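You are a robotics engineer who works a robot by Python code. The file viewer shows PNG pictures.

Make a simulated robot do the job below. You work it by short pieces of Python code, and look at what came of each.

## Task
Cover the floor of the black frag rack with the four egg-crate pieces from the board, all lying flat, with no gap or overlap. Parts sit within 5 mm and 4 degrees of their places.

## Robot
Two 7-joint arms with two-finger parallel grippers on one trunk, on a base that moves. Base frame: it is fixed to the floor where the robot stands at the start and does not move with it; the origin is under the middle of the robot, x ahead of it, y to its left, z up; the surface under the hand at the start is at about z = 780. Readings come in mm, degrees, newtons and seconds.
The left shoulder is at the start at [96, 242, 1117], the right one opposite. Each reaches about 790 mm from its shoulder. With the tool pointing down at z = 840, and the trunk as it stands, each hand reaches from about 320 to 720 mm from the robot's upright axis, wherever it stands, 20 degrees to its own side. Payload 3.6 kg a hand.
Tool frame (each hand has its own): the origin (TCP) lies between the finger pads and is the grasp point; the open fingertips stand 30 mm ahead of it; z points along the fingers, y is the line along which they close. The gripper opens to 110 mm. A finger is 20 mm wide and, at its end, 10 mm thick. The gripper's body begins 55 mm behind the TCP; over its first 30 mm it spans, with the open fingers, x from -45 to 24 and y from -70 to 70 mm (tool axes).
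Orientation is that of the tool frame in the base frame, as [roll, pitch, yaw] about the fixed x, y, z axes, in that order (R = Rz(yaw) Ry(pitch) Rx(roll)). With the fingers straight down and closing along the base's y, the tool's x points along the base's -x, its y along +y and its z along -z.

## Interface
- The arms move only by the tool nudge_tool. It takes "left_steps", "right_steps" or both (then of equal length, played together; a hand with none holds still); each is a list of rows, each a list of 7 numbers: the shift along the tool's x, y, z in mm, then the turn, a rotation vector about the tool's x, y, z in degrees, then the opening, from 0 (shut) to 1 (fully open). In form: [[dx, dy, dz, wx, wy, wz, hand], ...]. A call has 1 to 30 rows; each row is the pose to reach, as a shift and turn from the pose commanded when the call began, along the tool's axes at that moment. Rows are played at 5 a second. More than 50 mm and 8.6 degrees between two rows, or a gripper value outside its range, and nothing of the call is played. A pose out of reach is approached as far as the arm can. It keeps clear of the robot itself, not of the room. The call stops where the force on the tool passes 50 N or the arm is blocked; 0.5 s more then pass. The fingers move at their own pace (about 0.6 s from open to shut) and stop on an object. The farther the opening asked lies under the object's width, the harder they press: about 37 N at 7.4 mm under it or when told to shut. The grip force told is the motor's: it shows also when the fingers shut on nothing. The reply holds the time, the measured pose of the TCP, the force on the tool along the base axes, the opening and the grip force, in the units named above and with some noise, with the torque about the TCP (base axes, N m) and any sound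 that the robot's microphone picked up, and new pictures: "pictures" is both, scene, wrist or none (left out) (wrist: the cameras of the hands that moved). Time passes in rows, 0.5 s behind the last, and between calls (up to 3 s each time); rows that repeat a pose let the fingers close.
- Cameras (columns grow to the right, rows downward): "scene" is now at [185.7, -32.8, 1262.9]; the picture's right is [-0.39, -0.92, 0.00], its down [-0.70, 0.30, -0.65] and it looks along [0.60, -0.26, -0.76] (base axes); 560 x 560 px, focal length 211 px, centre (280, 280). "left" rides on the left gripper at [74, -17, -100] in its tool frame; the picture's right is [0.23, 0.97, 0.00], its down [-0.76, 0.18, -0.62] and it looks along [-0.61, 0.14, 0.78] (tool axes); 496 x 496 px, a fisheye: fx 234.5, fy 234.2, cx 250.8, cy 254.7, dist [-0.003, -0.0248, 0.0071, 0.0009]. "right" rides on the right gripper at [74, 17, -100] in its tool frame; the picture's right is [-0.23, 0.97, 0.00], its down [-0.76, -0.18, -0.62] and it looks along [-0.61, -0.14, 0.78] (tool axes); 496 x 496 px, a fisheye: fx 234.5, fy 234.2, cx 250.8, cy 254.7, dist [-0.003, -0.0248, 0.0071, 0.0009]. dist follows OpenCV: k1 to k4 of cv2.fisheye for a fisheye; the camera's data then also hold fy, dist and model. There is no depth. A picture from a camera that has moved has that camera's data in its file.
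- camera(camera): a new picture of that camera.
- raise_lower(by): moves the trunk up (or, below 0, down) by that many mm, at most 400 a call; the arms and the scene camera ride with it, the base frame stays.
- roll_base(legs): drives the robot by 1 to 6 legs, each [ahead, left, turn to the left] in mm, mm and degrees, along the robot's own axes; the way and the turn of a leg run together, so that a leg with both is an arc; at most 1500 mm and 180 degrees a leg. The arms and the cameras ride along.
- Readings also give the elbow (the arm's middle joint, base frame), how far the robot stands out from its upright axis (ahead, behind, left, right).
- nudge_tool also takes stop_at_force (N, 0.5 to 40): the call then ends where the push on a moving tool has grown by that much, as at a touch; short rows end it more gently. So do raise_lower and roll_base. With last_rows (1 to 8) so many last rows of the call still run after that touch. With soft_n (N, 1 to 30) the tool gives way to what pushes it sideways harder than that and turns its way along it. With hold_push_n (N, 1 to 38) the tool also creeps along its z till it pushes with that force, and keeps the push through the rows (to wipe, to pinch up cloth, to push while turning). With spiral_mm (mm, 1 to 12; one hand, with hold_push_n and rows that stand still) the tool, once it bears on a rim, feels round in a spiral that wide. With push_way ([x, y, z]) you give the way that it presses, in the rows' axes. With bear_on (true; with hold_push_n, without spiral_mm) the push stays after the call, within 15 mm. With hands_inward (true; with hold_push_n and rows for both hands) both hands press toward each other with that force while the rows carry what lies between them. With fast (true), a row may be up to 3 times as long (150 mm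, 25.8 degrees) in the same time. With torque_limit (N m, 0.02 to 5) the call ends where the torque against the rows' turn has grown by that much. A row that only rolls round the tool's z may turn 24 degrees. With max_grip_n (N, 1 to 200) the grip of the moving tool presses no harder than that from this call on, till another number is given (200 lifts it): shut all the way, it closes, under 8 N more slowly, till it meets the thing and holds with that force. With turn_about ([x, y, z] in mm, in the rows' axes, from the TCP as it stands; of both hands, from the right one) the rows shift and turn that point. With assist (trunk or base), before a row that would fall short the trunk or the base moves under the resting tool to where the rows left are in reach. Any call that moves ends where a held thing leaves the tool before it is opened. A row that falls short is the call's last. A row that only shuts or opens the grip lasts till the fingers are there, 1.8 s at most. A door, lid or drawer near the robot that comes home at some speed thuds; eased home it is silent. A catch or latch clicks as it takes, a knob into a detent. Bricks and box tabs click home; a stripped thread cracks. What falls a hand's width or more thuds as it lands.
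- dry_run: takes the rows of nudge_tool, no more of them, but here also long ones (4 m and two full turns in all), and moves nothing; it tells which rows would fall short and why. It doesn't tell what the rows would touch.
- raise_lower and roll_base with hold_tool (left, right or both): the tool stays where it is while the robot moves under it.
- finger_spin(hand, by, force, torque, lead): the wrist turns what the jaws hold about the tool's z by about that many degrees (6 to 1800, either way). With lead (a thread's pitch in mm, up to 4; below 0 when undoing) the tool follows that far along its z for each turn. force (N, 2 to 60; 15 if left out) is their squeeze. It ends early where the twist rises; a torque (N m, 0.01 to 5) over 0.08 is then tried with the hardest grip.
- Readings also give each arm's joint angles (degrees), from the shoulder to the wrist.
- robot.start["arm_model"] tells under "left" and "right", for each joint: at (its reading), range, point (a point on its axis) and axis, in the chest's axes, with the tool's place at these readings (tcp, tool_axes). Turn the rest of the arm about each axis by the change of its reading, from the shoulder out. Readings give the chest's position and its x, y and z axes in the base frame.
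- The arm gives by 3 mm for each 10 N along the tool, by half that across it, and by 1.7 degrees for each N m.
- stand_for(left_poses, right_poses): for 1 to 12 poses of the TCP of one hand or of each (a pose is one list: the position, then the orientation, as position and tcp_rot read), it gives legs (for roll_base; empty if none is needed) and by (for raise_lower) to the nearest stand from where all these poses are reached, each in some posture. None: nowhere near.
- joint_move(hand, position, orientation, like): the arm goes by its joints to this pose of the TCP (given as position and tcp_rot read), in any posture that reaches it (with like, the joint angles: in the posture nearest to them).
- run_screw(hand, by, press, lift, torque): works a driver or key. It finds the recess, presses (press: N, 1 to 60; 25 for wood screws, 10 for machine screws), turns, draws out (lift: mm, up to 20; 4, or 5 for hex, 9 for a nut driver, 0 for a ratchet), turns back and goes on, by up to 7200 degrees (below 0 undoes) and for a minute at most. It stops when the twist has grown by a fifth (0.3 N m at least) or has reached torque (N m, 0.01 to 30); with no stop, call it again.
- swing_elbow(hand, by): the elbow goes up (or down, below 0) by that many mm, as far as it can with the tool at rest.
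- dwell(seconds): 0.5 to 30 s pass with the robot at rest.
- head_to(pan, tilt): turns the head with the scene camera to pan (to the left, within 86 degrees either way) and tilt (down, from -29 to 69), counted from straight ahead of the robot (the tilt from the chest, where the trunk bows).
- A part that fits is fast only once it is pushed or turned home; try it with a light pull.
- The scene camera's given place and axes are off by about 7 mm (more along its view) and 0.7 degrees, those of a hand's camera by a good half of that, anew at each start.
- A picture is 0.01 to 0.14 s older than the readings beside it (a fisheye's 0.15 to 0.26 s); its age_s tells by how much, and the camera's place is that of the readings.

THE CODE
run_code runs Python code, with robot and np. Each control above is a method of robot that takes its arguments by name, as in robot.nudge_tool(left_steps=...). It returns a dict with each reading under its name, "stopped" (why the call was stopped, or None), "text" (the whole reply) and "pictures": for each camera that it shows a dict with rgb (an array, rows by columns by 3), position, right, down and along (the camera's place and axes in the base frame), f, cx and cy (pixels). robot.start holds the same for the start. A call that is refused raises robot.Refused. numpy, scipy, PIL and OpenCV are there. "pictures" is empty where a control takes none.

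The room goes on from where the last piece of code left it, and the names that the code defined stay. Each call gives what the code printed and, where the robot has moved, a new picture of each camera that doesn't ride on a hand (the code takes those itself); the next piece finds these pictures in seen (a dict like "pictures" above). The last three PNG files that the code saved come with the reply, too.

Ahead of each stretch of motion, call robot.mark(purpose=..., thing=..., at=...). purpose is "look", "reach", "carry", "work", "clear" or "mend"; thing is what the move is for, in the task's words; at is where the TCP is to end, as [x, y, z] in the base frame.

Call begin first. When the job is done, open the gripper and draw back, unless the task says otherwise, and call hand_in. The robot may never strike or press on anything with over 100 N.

Request:
begin()

```text
The code runs in /workdir/runs/start0.
clock: 0.0
left_position: [344.0, -54.9, 1130.1]
left_tcp_rot: [180.0, 0.0, 180.0]
left_force: [-1.4, 0.1, -0.1]
left_wrist_torque: [0.0, 0.02, 0.02]
left_gripper_width: 109.9
left_grasp_force: 0.1
left_joint angles: [144.0, 4.0, -92.4, 98.5, 163.5, -102.9, 123.9]
left_elbow: [334.7, 234.5, 1325.0]
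right_position: [373.2, -431.4, 1041.8]
right_tcp_rot: [180.0, 0.0, -180.0]
right_force: [0.0, -0.1, 0.1]
right_wrist_torque: [-0.02, -0.02, -0.01]
right_gripper_width: 110.2
right_grasp_force: 0.0
right_joint angles: [68.7, 87.5, -32.3, 119.3, 159.3, -145.5, 91.4]
right_elbow: [134.4, -553.0, 1122.6]
trunk travel left (down, up): [-234.0, 529.0]
robot x, y, heading: [-5.1, -2.8, -0.1]
stands out: [422.0, 270.0, 304.0, 618.0]
chest position: [77.4, -0.8, 1119.7]
chest axes: [[0.977, 0.0001, -0.2134], [0.0, 1.0, 0.0002], [0.2134, -0.0002, 0.977]]
head pan, tilt: [-23.1, 49.4]
at 0 s; pictures: scene
```

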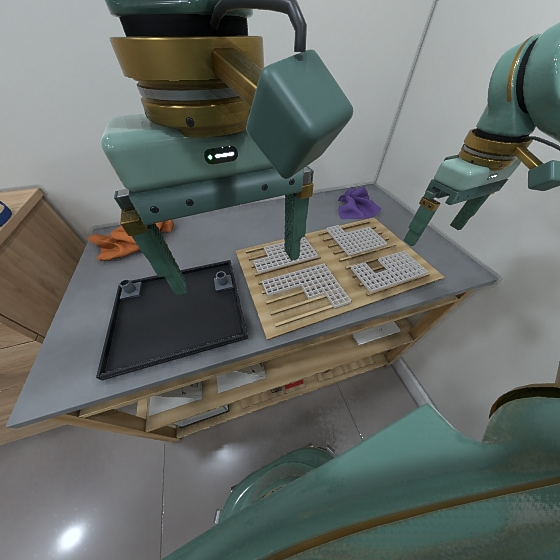

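```python
from PIL import Image
import json
print(robot.start.keys())
for k,v in robot.start.items():
    if k not in('pictures',): print(k, v)
P={}
for c in ['scene','left','right']:
    r=robot.camera(camera=c)
    p=r['pictures'][c]; P[c]=p
    print({k:v for k,v in p.items() if k!='rgb'})
    Image.fromarray(p['rgb']).resize((1120,1120),Image.LANCZOS).save(f'{c}0.png')
```

```text
dict_keys(['stopped', 'text', 'clock', 'left_position', 'left_tcp_rot', 'left_force', 'left_wrist_torque', 'left_gripper_width', 'left_grasp_force', 'left_joint angles', 'left_elbow', 'right_position', 'right_tcp_rot', 'right_force', 'right_wrist_torque', 'right_gripper_width', 'right_grasp_force', 'right_joint angles', 'right_elbow', 'trunk travel left (down, up)', 'robot x, y, heading', 'stands out', 'chest position', 'chest axes', 'head pan, tilt', 'pictures', 'arm_model'])
stopped None
text clock: 0.0
left_position: [344.0, -54.9, 1130.1]
left_tcp_rot: [180.0, 0.0, 180.0]
left_force: [-1.4, 0.1, -0.1]
left_wrist_torque: [0.0, 0.02, 0.02]
left_gripper_width: 109.9
left_grasp_force: 0.1
left_joint angles: [144.0, 4.0, -92.4, 98.5, 163.5, -102.9, 123.9]
left_elbow: [334.7, 234.5, 1325.0]
right_position: [373.2, -431.4, 1041.8]
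right_tcp_rot: [180.0, 0.0, -180.0]
right_force: [0.0, -0.1, 0.1]
right_wrist_torque: [-0.02, -0.02, -0.01]
right_gripper_width: 110.2
right_grasp_force: 0.0
right_joint angles: [68.7, 87.5, -32.3, 119.3, 159.3, -145.5, 91.4]
right_elbow: [134.4, -553.0, 1122.6]
trunk travel left (down, up): [-234.0, 529.0]
robot x, y, heading: [-5.1, -2.8, -0.1]
stands out: [422.0, 270.0, 304.0, 618.0]
chest position: [77.4, -0.8, 1119.7]
chest axes: [[0.977, 0.0001, -0.2134], [0.0, 1.0, 0.0002], [0.2134, -0.0002, 0.977]]
head pan, tilt: [-23.1, 49.4]
clock 0.0
left_position [344.0, -54.9, 1130.1]
left_tcp_rot [180.0, 0.0, 180.0]
left_force [-1.4, 0.1, -0.1]
left_wrist_torque [0.0, 0.02, 0.02]
left_gripper_width 109.9
left_grasp_force 0.1
left_joint angles [144.0, 4.0, -92.4, 98.5, 163.5, -102.9, 123.9]
left_elbow [334.7, 234.5, 1325.0]
right_position [373.2, -431.4, 1041.8]
right_tcp_rot [180.0, 0.0, -180.0]
right_force [0.0, -0.1, 0.1]
right_wrist_torque [-0.02, -0.02, -0.01]
right_gripper_width 110.2
right_grasp_force 0.0
right_joint angles [68.7, 87.5, -32.3, 119.3, 159.3, -145.5, 91.4]
right_elbow [134.4, -553.0, 1122.6]
trunk travel left (down, up) [-234.0, 529.0]
robot x, y, heading [-5.1, -2.8, -0.1]
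stands out [422.0, 270.0, 304.0, 618.0]
chest position [77.4, -0.8, 1119.7]
chest axes [[0.977, 0.0001, -0.2134], [0.0, 1.0, 0.0002], [0.2134, -0.0002, 0.977]]
head pan, tilt [-23.1, 49.4]
arm_model {'left': {'at': [144.05, 4.01, -92.38, 98.46, 163.54, -102.93, 123.89], 'range': [[-66.0, 170.0], [-23.0, 147.0], [-147.0, 147.0], [2.0, 144.0], [-164.0, 164.0], [-164.0, 164.0], [-172.0, 172.0]], 'point': [[19.4, 173.9, 0.1], [19.4, 242.0, 0.1], [74.2, 248.5, 75.7], [204.2, 234.7, 253.1], [220.3, 140.7, 268.5], [217.8, -54.4, 251.5], [229.6, -54.4, 197.8]], 'axis': [[0.0, -1.0, 0.0002], [-0.8098, 0.0002, 0.5867], [-0.5853, -0.07, -0.8078], [0.8074, 0.0412, -0.5886], [0.0124, 0.9962, 0.0867], [-0.809, 0.483, 0.335], [-0.2135, 0.0003, 0.9769]], 'slides': [False, False, False, False, False, False, False], 'tcp': [258.4, -54.5, 65.9], 'tool_axes': [[-0.9769, 0.0001, -0.2135], [0.0001, 1.0, -0.0003], [0.2135, -0.0003, -0.9769]]}, 'right': {'at': [68.71, 87.51, -32.32, 119.32, 159.3, -145.51, 91.41], 'range': [[-66.0, 170.0], [-23.0, 147.0], [-147.0, 147.0], [2.0, 144.0], [-164.0, 164.0], [-164.0, 164.0], [-172.0, 172.0]], 'point': [[19.4, -173.4, 0.2], [19.4, -241.4, 0.2], [23.2, -335.0, -1.2], [55.4, -552.5, 12.7], [130.8, -530.6, 69.2], [264.2, -430.8, 172.1], [275.9, -430.8, 118.3]], 'axis': [[0.0, -1.0, 0.0002], [-0.3626, -0.0002, -0.9319], [0.0404, -0.9991, -0.0155], [-0.5929, -0.0365, 0.8045], [0.6814, 0.5096, 0.5253], [0.9524, 0.0213, -0.304], [0.2133, 0.0001, -0.977]], 'slides': [False, False, False, False, False, False, False], 'tcp': [304.7, -430.8, -13.5], 'tool_axes': [[-0.977, 0.0001, -0.2133], [0.0001, 1.0, 0.0001], [0.2133, 0.0001, -0.977]]}}
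{'position': array([ 185.7,  -32.8, 1262.9]), 'right': array([-0.3926, -0.9197,  0.    ]), 'down': array([-0.6985,  0.2982, -0.6505]), 'along': array([ 0.5982, -0.2554, -0.7595]), 'f': 210.8, 'cx': 280.0, 'cy': 280.0, 'age_s': 0.039}
{'position': array([ 271.4,  -72.9, 1229.1]), 'right': array([-0.2275,  0.9738,  0.001 ]), 'down': array([0.7615, 0.1773, 0.6235]), 'along': array([ 0.607 ,  0.1427, -0.7818]), 'f': 234.5, 'cx': 250.8, 'cy': 254.7, 'fy': 234.2, 'dist': array([-0.003 , -0.0248,  0.0071,  0.0009]), 'model': 'fisheye', 'age_s': 0.167}
{'position': array([ 298.9, -414.3, 1142.1]), 'right': array([ 2.265e-01,  9.740e-01, -3.000e-04]), 'down': array([ 0.7619, -0.177 ,  0.623 ]), 'along': array([ 0.6068, -0.1413, -0.7822]), 'f': 234.5, 'cx': 250.8, 'cy': 254.7, 'fy': 234.2, 'dist': array([-0.003 , -0.0248,  0.0071,  0.0009]), 'model': 'fisheye', 'age_s': 0.19}
at 0 s; pictures: scene0.png, left0.png, right0.png
```

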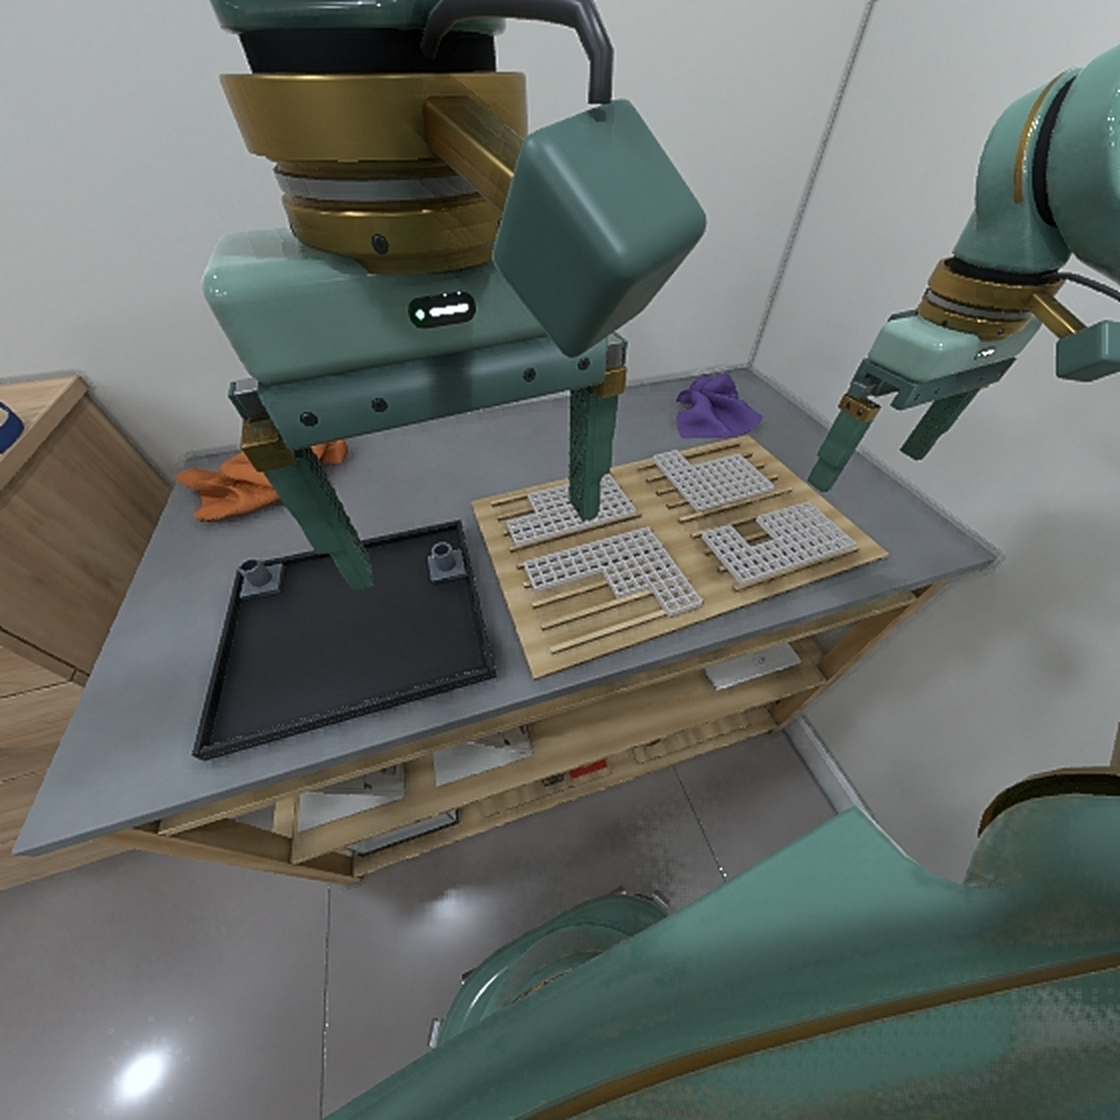

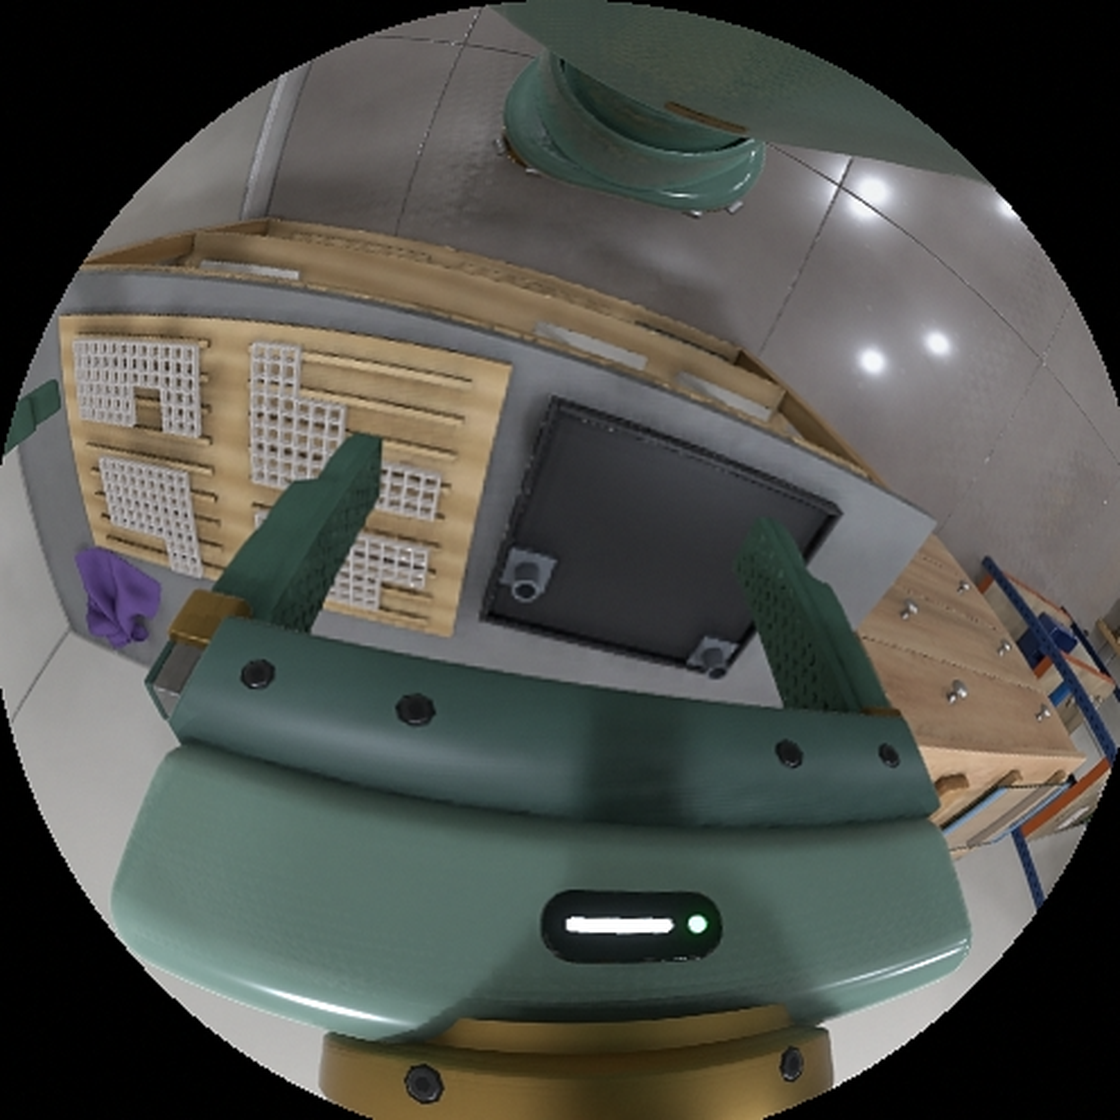

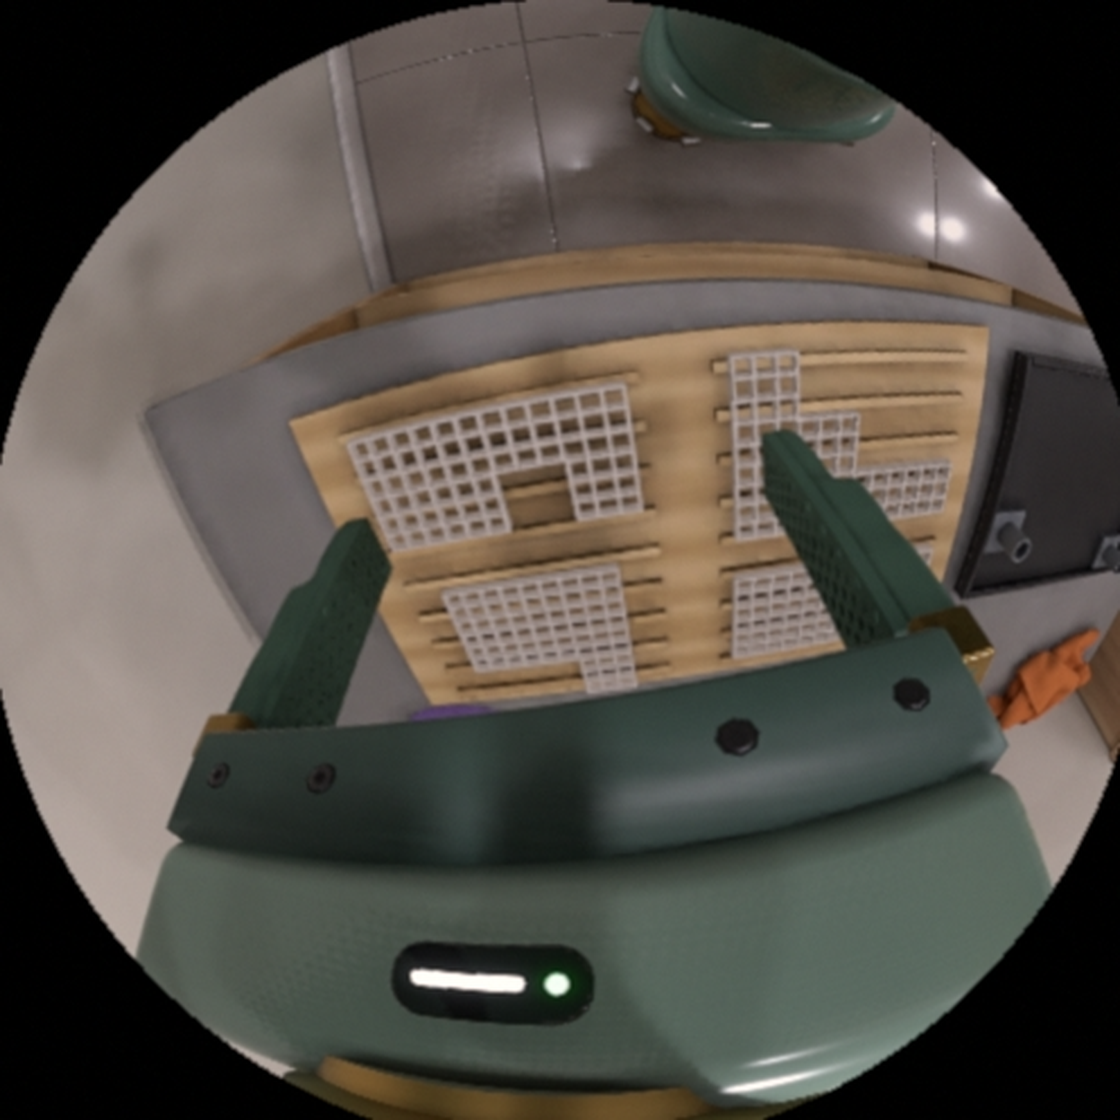

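```python
import cv2
from PIL import ImageDraw
def proj(p,X):
    X=np.asarray(X,float); d=X-np.array(p['position'])
    x=d@np.array(p['right']); y=d@np.array(p['down']); z=d@np.array(p['along'])
    if p.get('model')=='fisheye':
        r=np.hypot(x,y); th=np.arctan2(r,z); k=p['dist']
        td=th*(1+k[0]*th**2+k[1]*th**4+k[2]*th**6+k[3]*th**8)
        s=td/np.maximum(r,1e-9)
        return np.stack([p['cx']+p['f']*x*s,p['cy']+p['fy']*y*s],-1)
    z=np.maximum(z,1e-3)
    return np.stack([p['cx']+p['f']*x/z,p['cy']+p['f']*y/z],-1)
def ray(p,uv):
    u,v=uv
    if p.get('model')=='fisheye':
        a=(u-p['cx'])/p['f']; b=(v-p['cy'])/p['fy']; td=np.hypot(a,b); k=p['dist']; th=td
        for i in range(20):
            th-= (th*(1+k[0]*th**2+k[1]*th**4+k[2]*th**6+k[3]*th**8)-td)/(1+3*k[0]*th**2+5*k[1]*th**4+7*k[2]*th**6+9*k[3]*th**8)
        c=np.array([a/td*np.sin(th),b/td*np.sin(th),np.cos(th)])
    else:
        c=np.array([(u-p['cx'])/p['f'],(v-p['cy'])/p['f'],1])
    d=c[0]*np.array(p['right'])+c[1]*np.array(p['down'])+c[2]*np.array(p['along'])
    return d/np.linalg.norm(d)
def hit(p,uv,z):
    d=ray(p,uv); o=np.array(p['position']); return o+d*(z-o[2])/d[2]
def ortho(p,z,x0,x1,y0,y1,s=2,grid=50,name=None,gain=1.0):
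    # image up = +x, image left = +y
    H=int((x1-x0)*s); W=int((y1-y0)*s)
    xs=x1-(np.arange(H)+.5)/s; ys=y1-(np.arange(W)+.5)/s
    X=np.stack([np.repeat(xs[:,None],W,1),np.repeat(ys[None],H,0),np.full((H,W),z)],-1)
    uv=proj(p,X).astype(np.float32)
    im=cv2.remap(p['rgb'],uv[...,0],uv[...,1],cv2.INTER_CUBIC)
    im=(255*(im/255.)**(1/gain)).astype(np.uint8)
    I=Image.fromarray(im)
    if grid:
        D=ImageDraw.Draw(I)
        for x in range(int(np.ceil(x0/grid))*grid,int(x1)+1,grid):
            for y in range(int(np.ceil(y0/grid))*grid,int(y1)+1,grid):
                u=(y1-y)*s; v=(x1-x)*s
                D.line([u-3,v,u+3,v],fill=(255,0,0)); D.line([u,v-3,u,v+3],fill=(255,0,0))
            D.text((2,(x1-x)*s-10),str(x),fill=(255,255,0))
        for y in range(int(np.ceil(y0/grid))*grid,int(y1)+1,grid):
            D.text(((y1-y)*s+2,2),str(y),fill=(255,255,0))
    if name: I.save(name)
    return I
for c in P: ortho(P[c],800,250,750,-650,280,s=1.6,name=f'o_{c}.png',gain=1.2)
```

```text
at 0 s; pictures: o_scene.png, o_left.png, o_right.png
```

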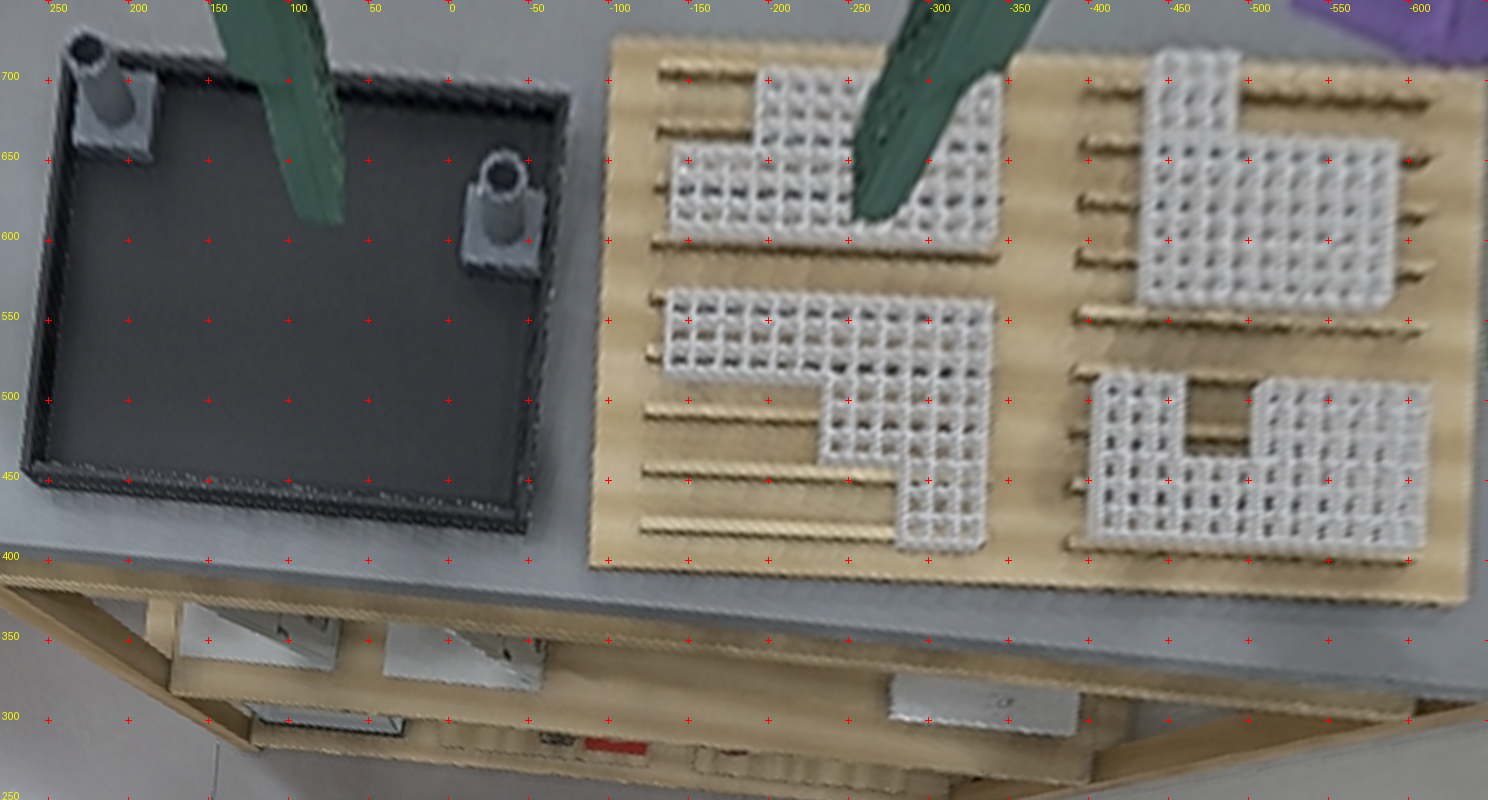

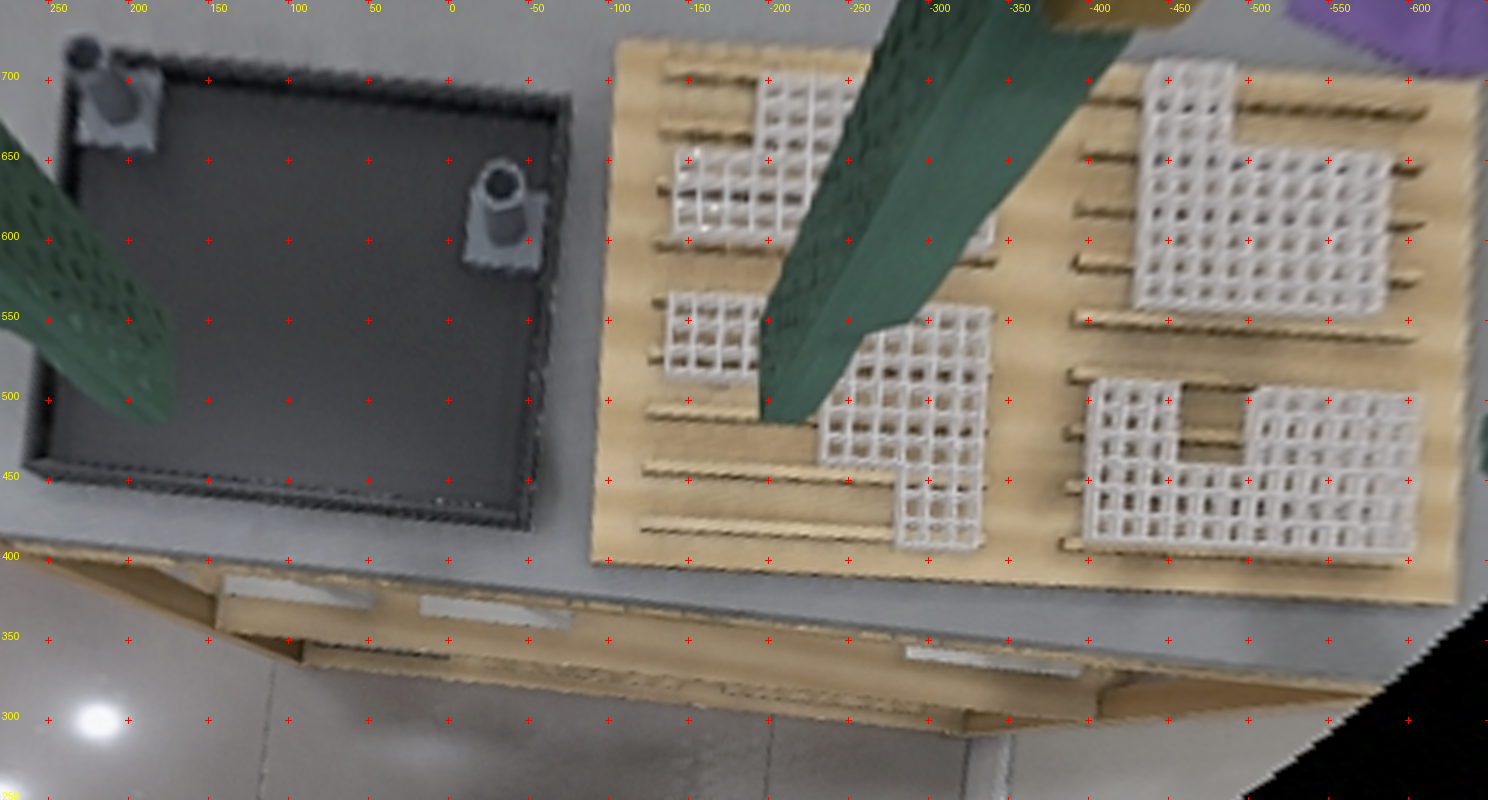

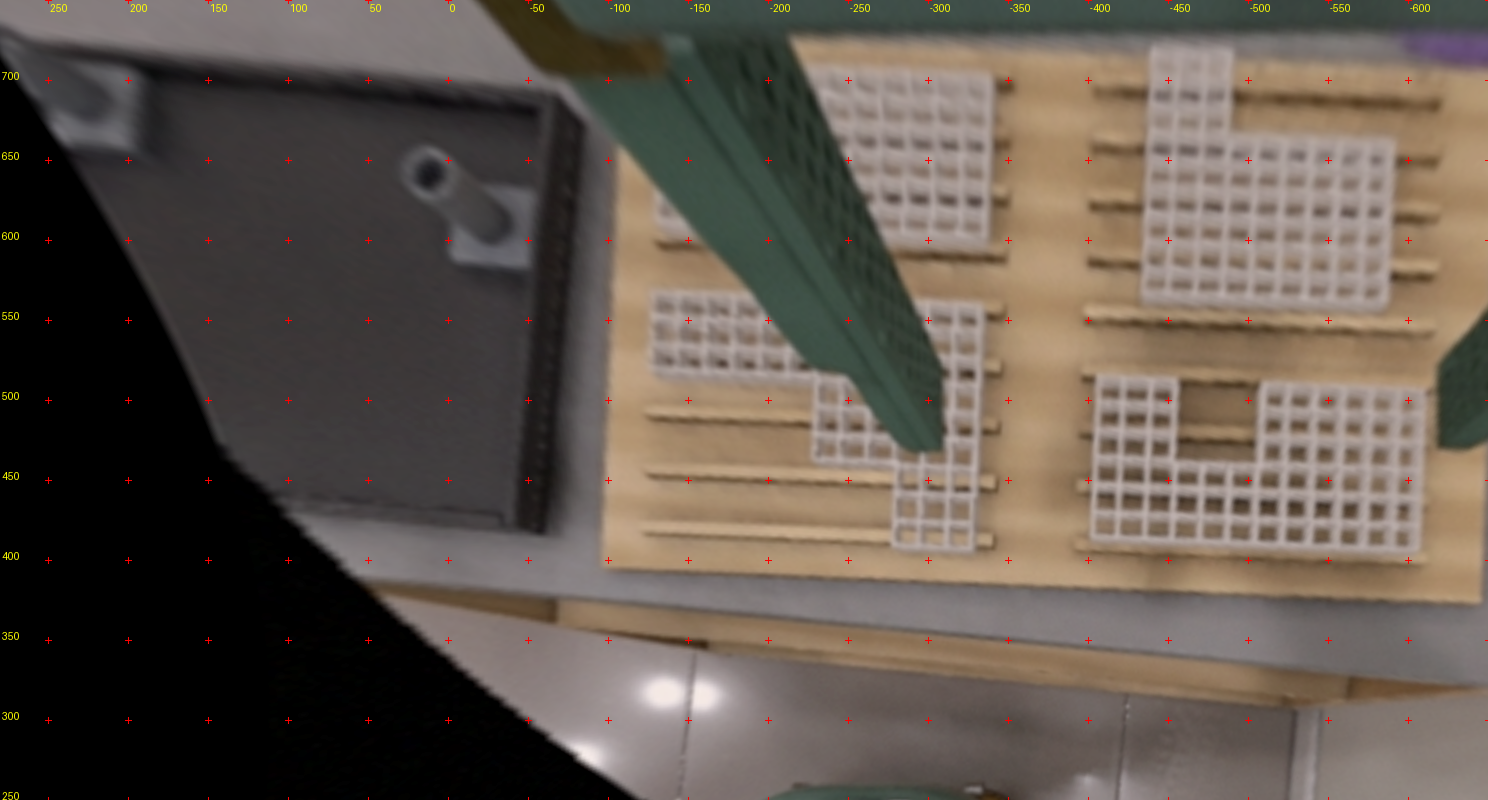

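```python
shapes={'A':['.XXX','XXXX'],'B':['XXXX','..XX','...X'],'C':['X..','XXX','XXX'],'D':['X.XX','XXXX']}
def arr(s): return np.array([[c=='X' for c in r] for r in s])
free=np.ones((5,6),bool); free[0,0]=False; free[1,5]=False
def solve(flip):
    pl={}
    for k,s in shapes.items():
        L=[]
        for f in ([0,1] if flip else [0]):
            a=arr(s); a=a[:,::-1] if f else a
            for r in range(4):
                b=np.rot90(a,r)
                for i in range(6-b.shape[0]):
                    for j in range(7-b.shape[1]):
                        m=np.zeros((5,6),bool); m[i:i+b.shape[0],j:j+b.shape[1]]=b
                        if not (m&~free).any(): L.append((m,(f,r*90,i,j)))
        pl[k]=L
    sols=[]
    def rec(ks,occ,ch):
        if not ks: sols.append(ch); return
        for m,d in pl[ks[0]]:
            if not (m&occ).any(): rec(ks[1:],occ|m,ch+[(ks[0],m,d)])
    rec(list('ABCD'),np.zeros((5,6),bool),[])
    return sols
for fl in (0,1):
    S=solve(fl); print('flip',fl,len(S))
    for s in S:
        g=np.full((5,6),'#')
        for k,m,d in s: g[m]=k
        print('\n'.join(''.join(r) for r in g),[(k,d) for k,m,d in s])
def avgpic(c,n=6):
    ps=[robot.camera(camera=c)['pictures'][c] for i in range(n)]
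    p=dict(ps[-1]); p['rgb']=np.mean([q['rgb'].astype(float) for q in ps],0).round().astype(np.uint8)
    for k in('position','right','down','along'): p[k]=np.mean([q[k] for q in ps],0)
    return p
P0={c:avgpic(c,8) for c in P}
def crop(p,u0,v0,u1,v1,s,name,gain=1.0):
    im=cv2.resize(p['rgb'][v0:v1,u0:u1],None,fx=s,fy=s,interpolation=cv2.INTER_CUBIC)
    im=(255*(im/255.)**(1/gain)).astype(np.uint8)
    I=Image.fromarray(im); D=ImageDraw.Draw(I)
    for u in range((u0//10+1)*10,u1,10):
        D.line([(u-u0+.5)*s,0,(u-u0+.5)*s,6],fill=(255,255,0)); D.text(((u-u0+.5)*s+2,6),str(u),fill=(255,255,0))
    for v in range((v0//10+1)*10,v1,10):
        D.line([0,(v-v0+.5)*s,6,(v-v0+.5)*s],fill=(255,255,0)); D.text((8,(v-v0+.5)*s-4),str(v),fill=(255,255,0))
    if name: I.save(name)
    return I
crop(P0['scene'],85,245,265,390,7,'a.png',1.8)
crop(P0['left'],200,165,385,310,7,'b.png',1.8)
crop(P0['scene'],225,205,455,345,6,'c.png',1.0)
```

```text
flip 0 1
#CCCDD
ACCCD#
AABCDD
AABBDD
AABBBB [('A', (0, 270, 1, 0)), ('B', (0, 180, 2, 2)), ('C', (0, 180, 0, 1)), ('D', (0, 270, 0, 4))]
flip 1 1
#CCCDD
ACCCD#
AABCDD
AABBDD
AABBBB [('A', (0, 270, 1, 0)), ('B', (0, 180, 2, 2)), ('C', (0, 180, 0, 1)), ('D', (0, 270, 0, 4))]
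at 0 s; pictures: a.png, b.png, c.png
```

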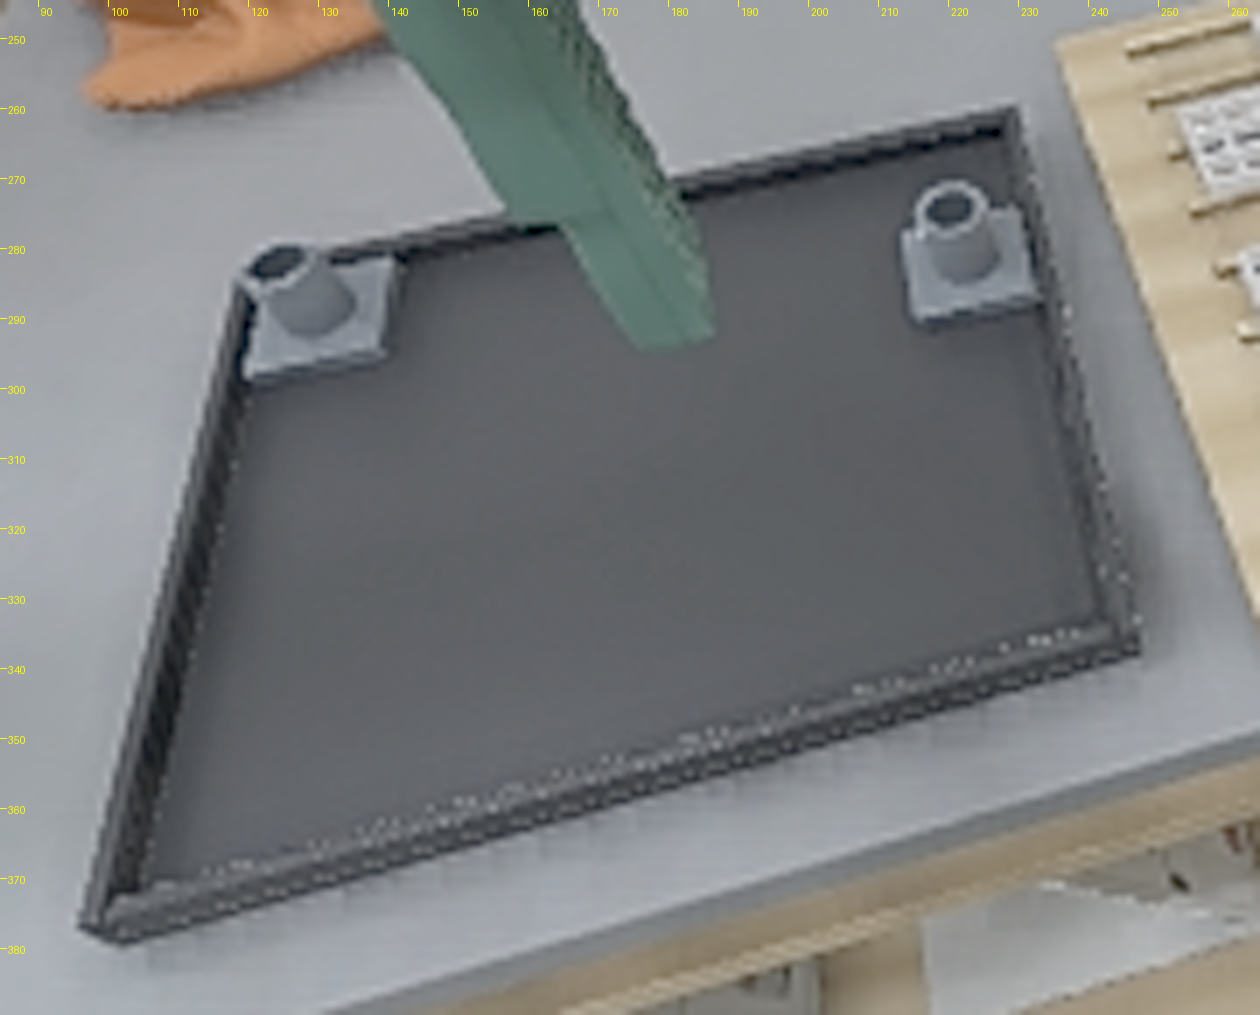

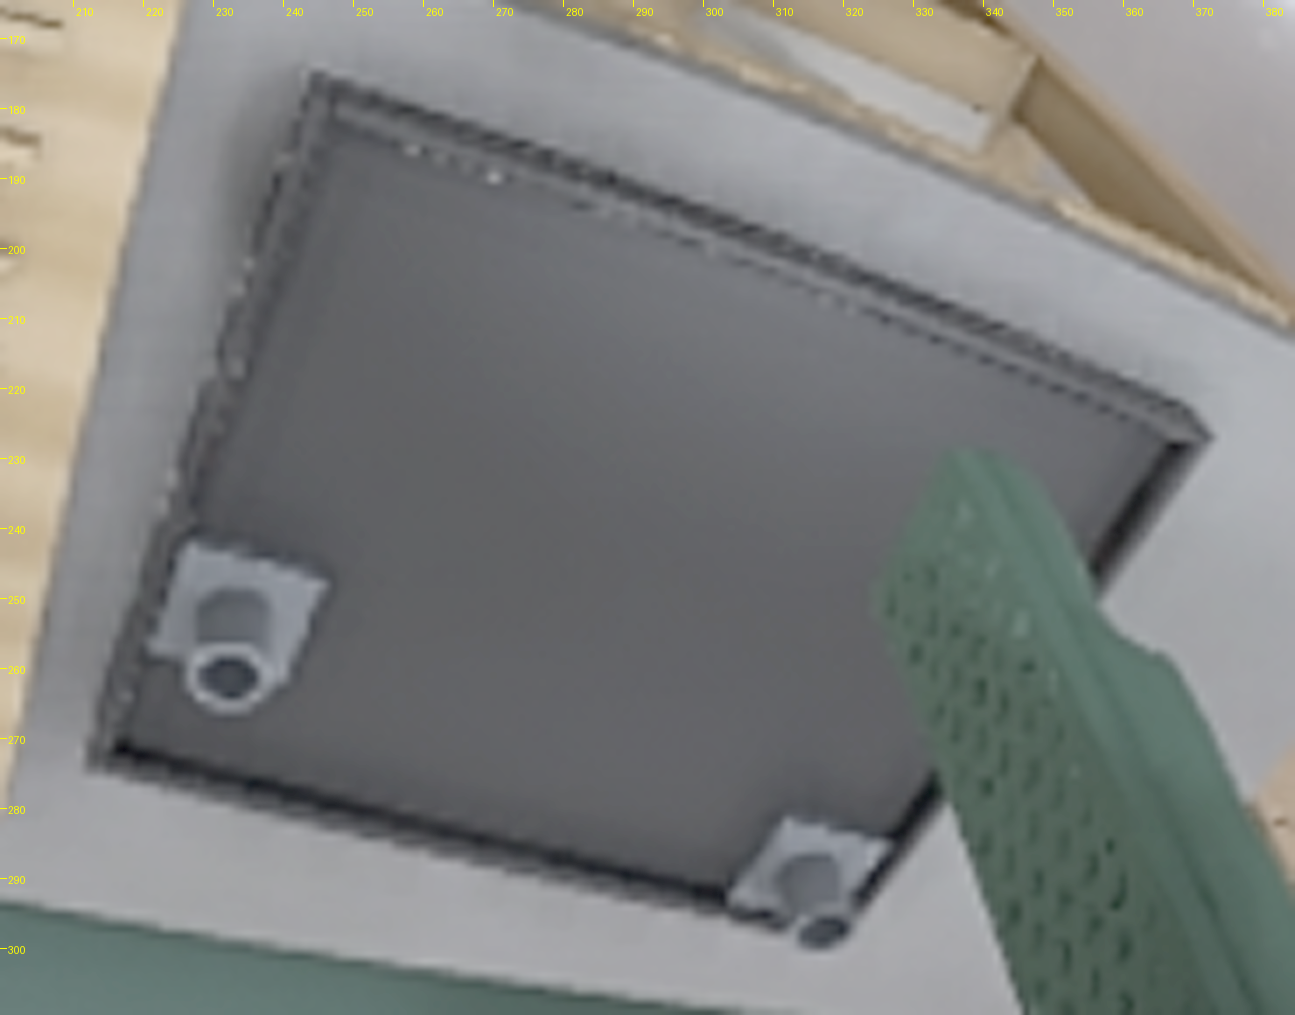

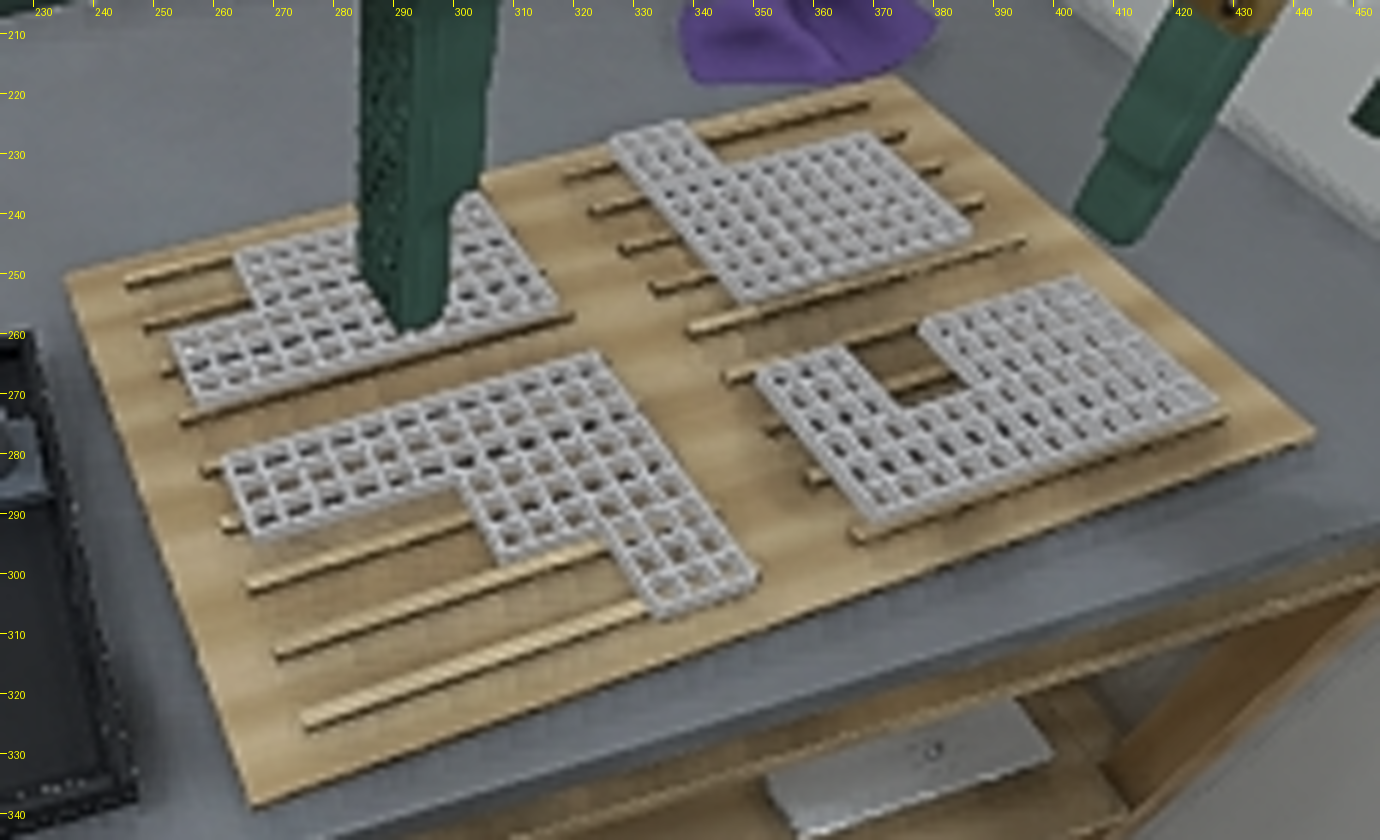

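```python
from scipy.spatial.transform import Rotation as Rot
from scipy.optimize import least_squares
def Rrpy(r): return Rot.from_euler('xyz',r,degrees=True).as_matrix()
def Rdown(psi): return Rrpy([180,0,psi])
AM=robot.start['arm_model']
def fk(hand,q,chest=None,full=False):
    m=AM[hand]; R=np.eye(3); t=np.zeros(3); pts=[]
    for i in range(7):
        p=np.array(m['point'][i]); a=np.array(m['axis'][i]); a=a/np.linalg.norm(a)
        pts.append(R@p+t)
        Ri=Rot.from_rotvec(a*np.radians(q[i]-m['at'][i])).as_matrix()
        t=t+R@(p-Ri@p); R=R@Ri
    pos=R@np.array(m['tcp'])+t; Rt=R@np.array(m['tool_axes']).T
    cp,ca=chest if chest else (np.array(robot.start['chest position']),np.array(robot.start['chest axes']).T)
    if full: return ca@pos+cp, ca@Rt, np.array(pts)@ca.T+cp
    return ca@pos+cp, ca@Rt
for h in('left','right'):
    p,R,pts=fk(h,AM[h]['at'],full=True); print(p,R.round(2),pts.round(0))
def sf(**k):
    try:
        r=robot.stand_for(**k); return r['text'] if isinstance(r,dict) else r
    except Exception as e: return str(e)
z=835
G={'Dp':[460,-530,z,180,0,268],'Dq':[535,5,z,180,0,176],
   'Ap':[650,-245,z,180,0,268],'Aq':[560,200,z,180,0,176],
   'Bp':[485,-282,z,180,0,178],'Bq':[515,100,z,180,0,-4],
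   'Cp':[690,-462,z,180,0,178],'Cq':[565,70,z,180,0,-4]}
for k,v in G.items(): print(k,'R',sf(right_poses=[v]),'| L',sf(left_poses=[v]))
print(sf(right_poses=list(G.values())))
```

```text
[ 343.91986  -55.28734 1128.93084] [[-1.  0.  0.]
 [ 0.  1. -0.]
 [-0. -0. -1.]] [[  96.  173. 1116.]
 [  96.  241. 1116.]
 [ 166.  248. 1178.]
 [ 331.  234. 1323.]
 [ 350.  140. 1335.]
 [ 344.  -55. 1319.]
 [ 344.  -55. 1264.]]
[ 372.211   -431.56683 1041.40136] [[-1.  0. -0.]
 [ 0.  1.  0.]
 [ 0.  0. -1.]] [[  96. -174. 1116.]
 [  96. -242. 1116.]
 [ 100. -336. 1114.]
 [ 134. -553. 1120.]
 [ 220. -531. 1159.]
 [ 372. -432. 1231.]
 [ 372. -432. 1176.]]
Dp R legs: []
by: 0.0 | L legs: [[75.0, -375.0, 0.0]]
by: -100.0
Dq R legs: []
by: -100.0 | L legs: []
by: -100.0
Ap R legs: []
by: -200.0 | L legs: [[75.0, -150.0, 0.0], [0.0, 0.0, -15.0]]
by: -100.0
Aq R legs: [[75.0, 75.0, 0.0], [0.0, 0.0, 15.0]]
by: 0.0 | L legs: []
by: 0.0
Bp R legs: []
by: 0.0 | L legs: [[75.0, -150.0, 0.0]]
by: -100.0
Bq R legs: [[75.0, 75.0, 0.0]]
by: 0.0 | L legs: []
by: 0.0
Cp R legs: [[150.0, 0.0, 0.0]]
by: -100.0 | L legs: [[75.0, -300.0, 0.0], [0.0, 0.0, -30.0]]
by: -100.0
Cq R legs: [[75.0, 75.0, 0.0]]
by: 0.0 | L legs: []
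by: -100.0
legs: [[150.0, 75.0, 0.0], [0.0, 0.0, 15.0]]
by: 0.0
at 0 s; pictures: scene
```

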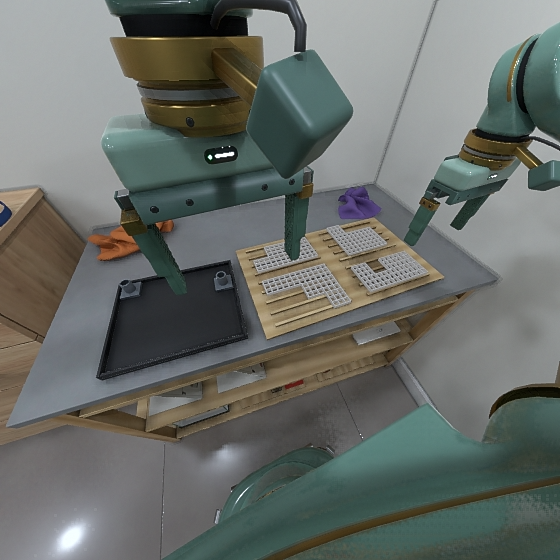

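```python
ortho(P0['left'],100,-100,700,-800,600,s=1.0,grid=100,name='a.png',gain=1.2)
ortho(P0['right'],100,-100,700,-800,600,s=1.0,grid=100,name='b.png',gain=1.2)
ortho(P0['scene'],100,-100,700,-800,600,s=1.0,grid=100,name='c.png',gain=1.2)
```

```text
at 0 s; pictures: a.png, b.png, c.png
```

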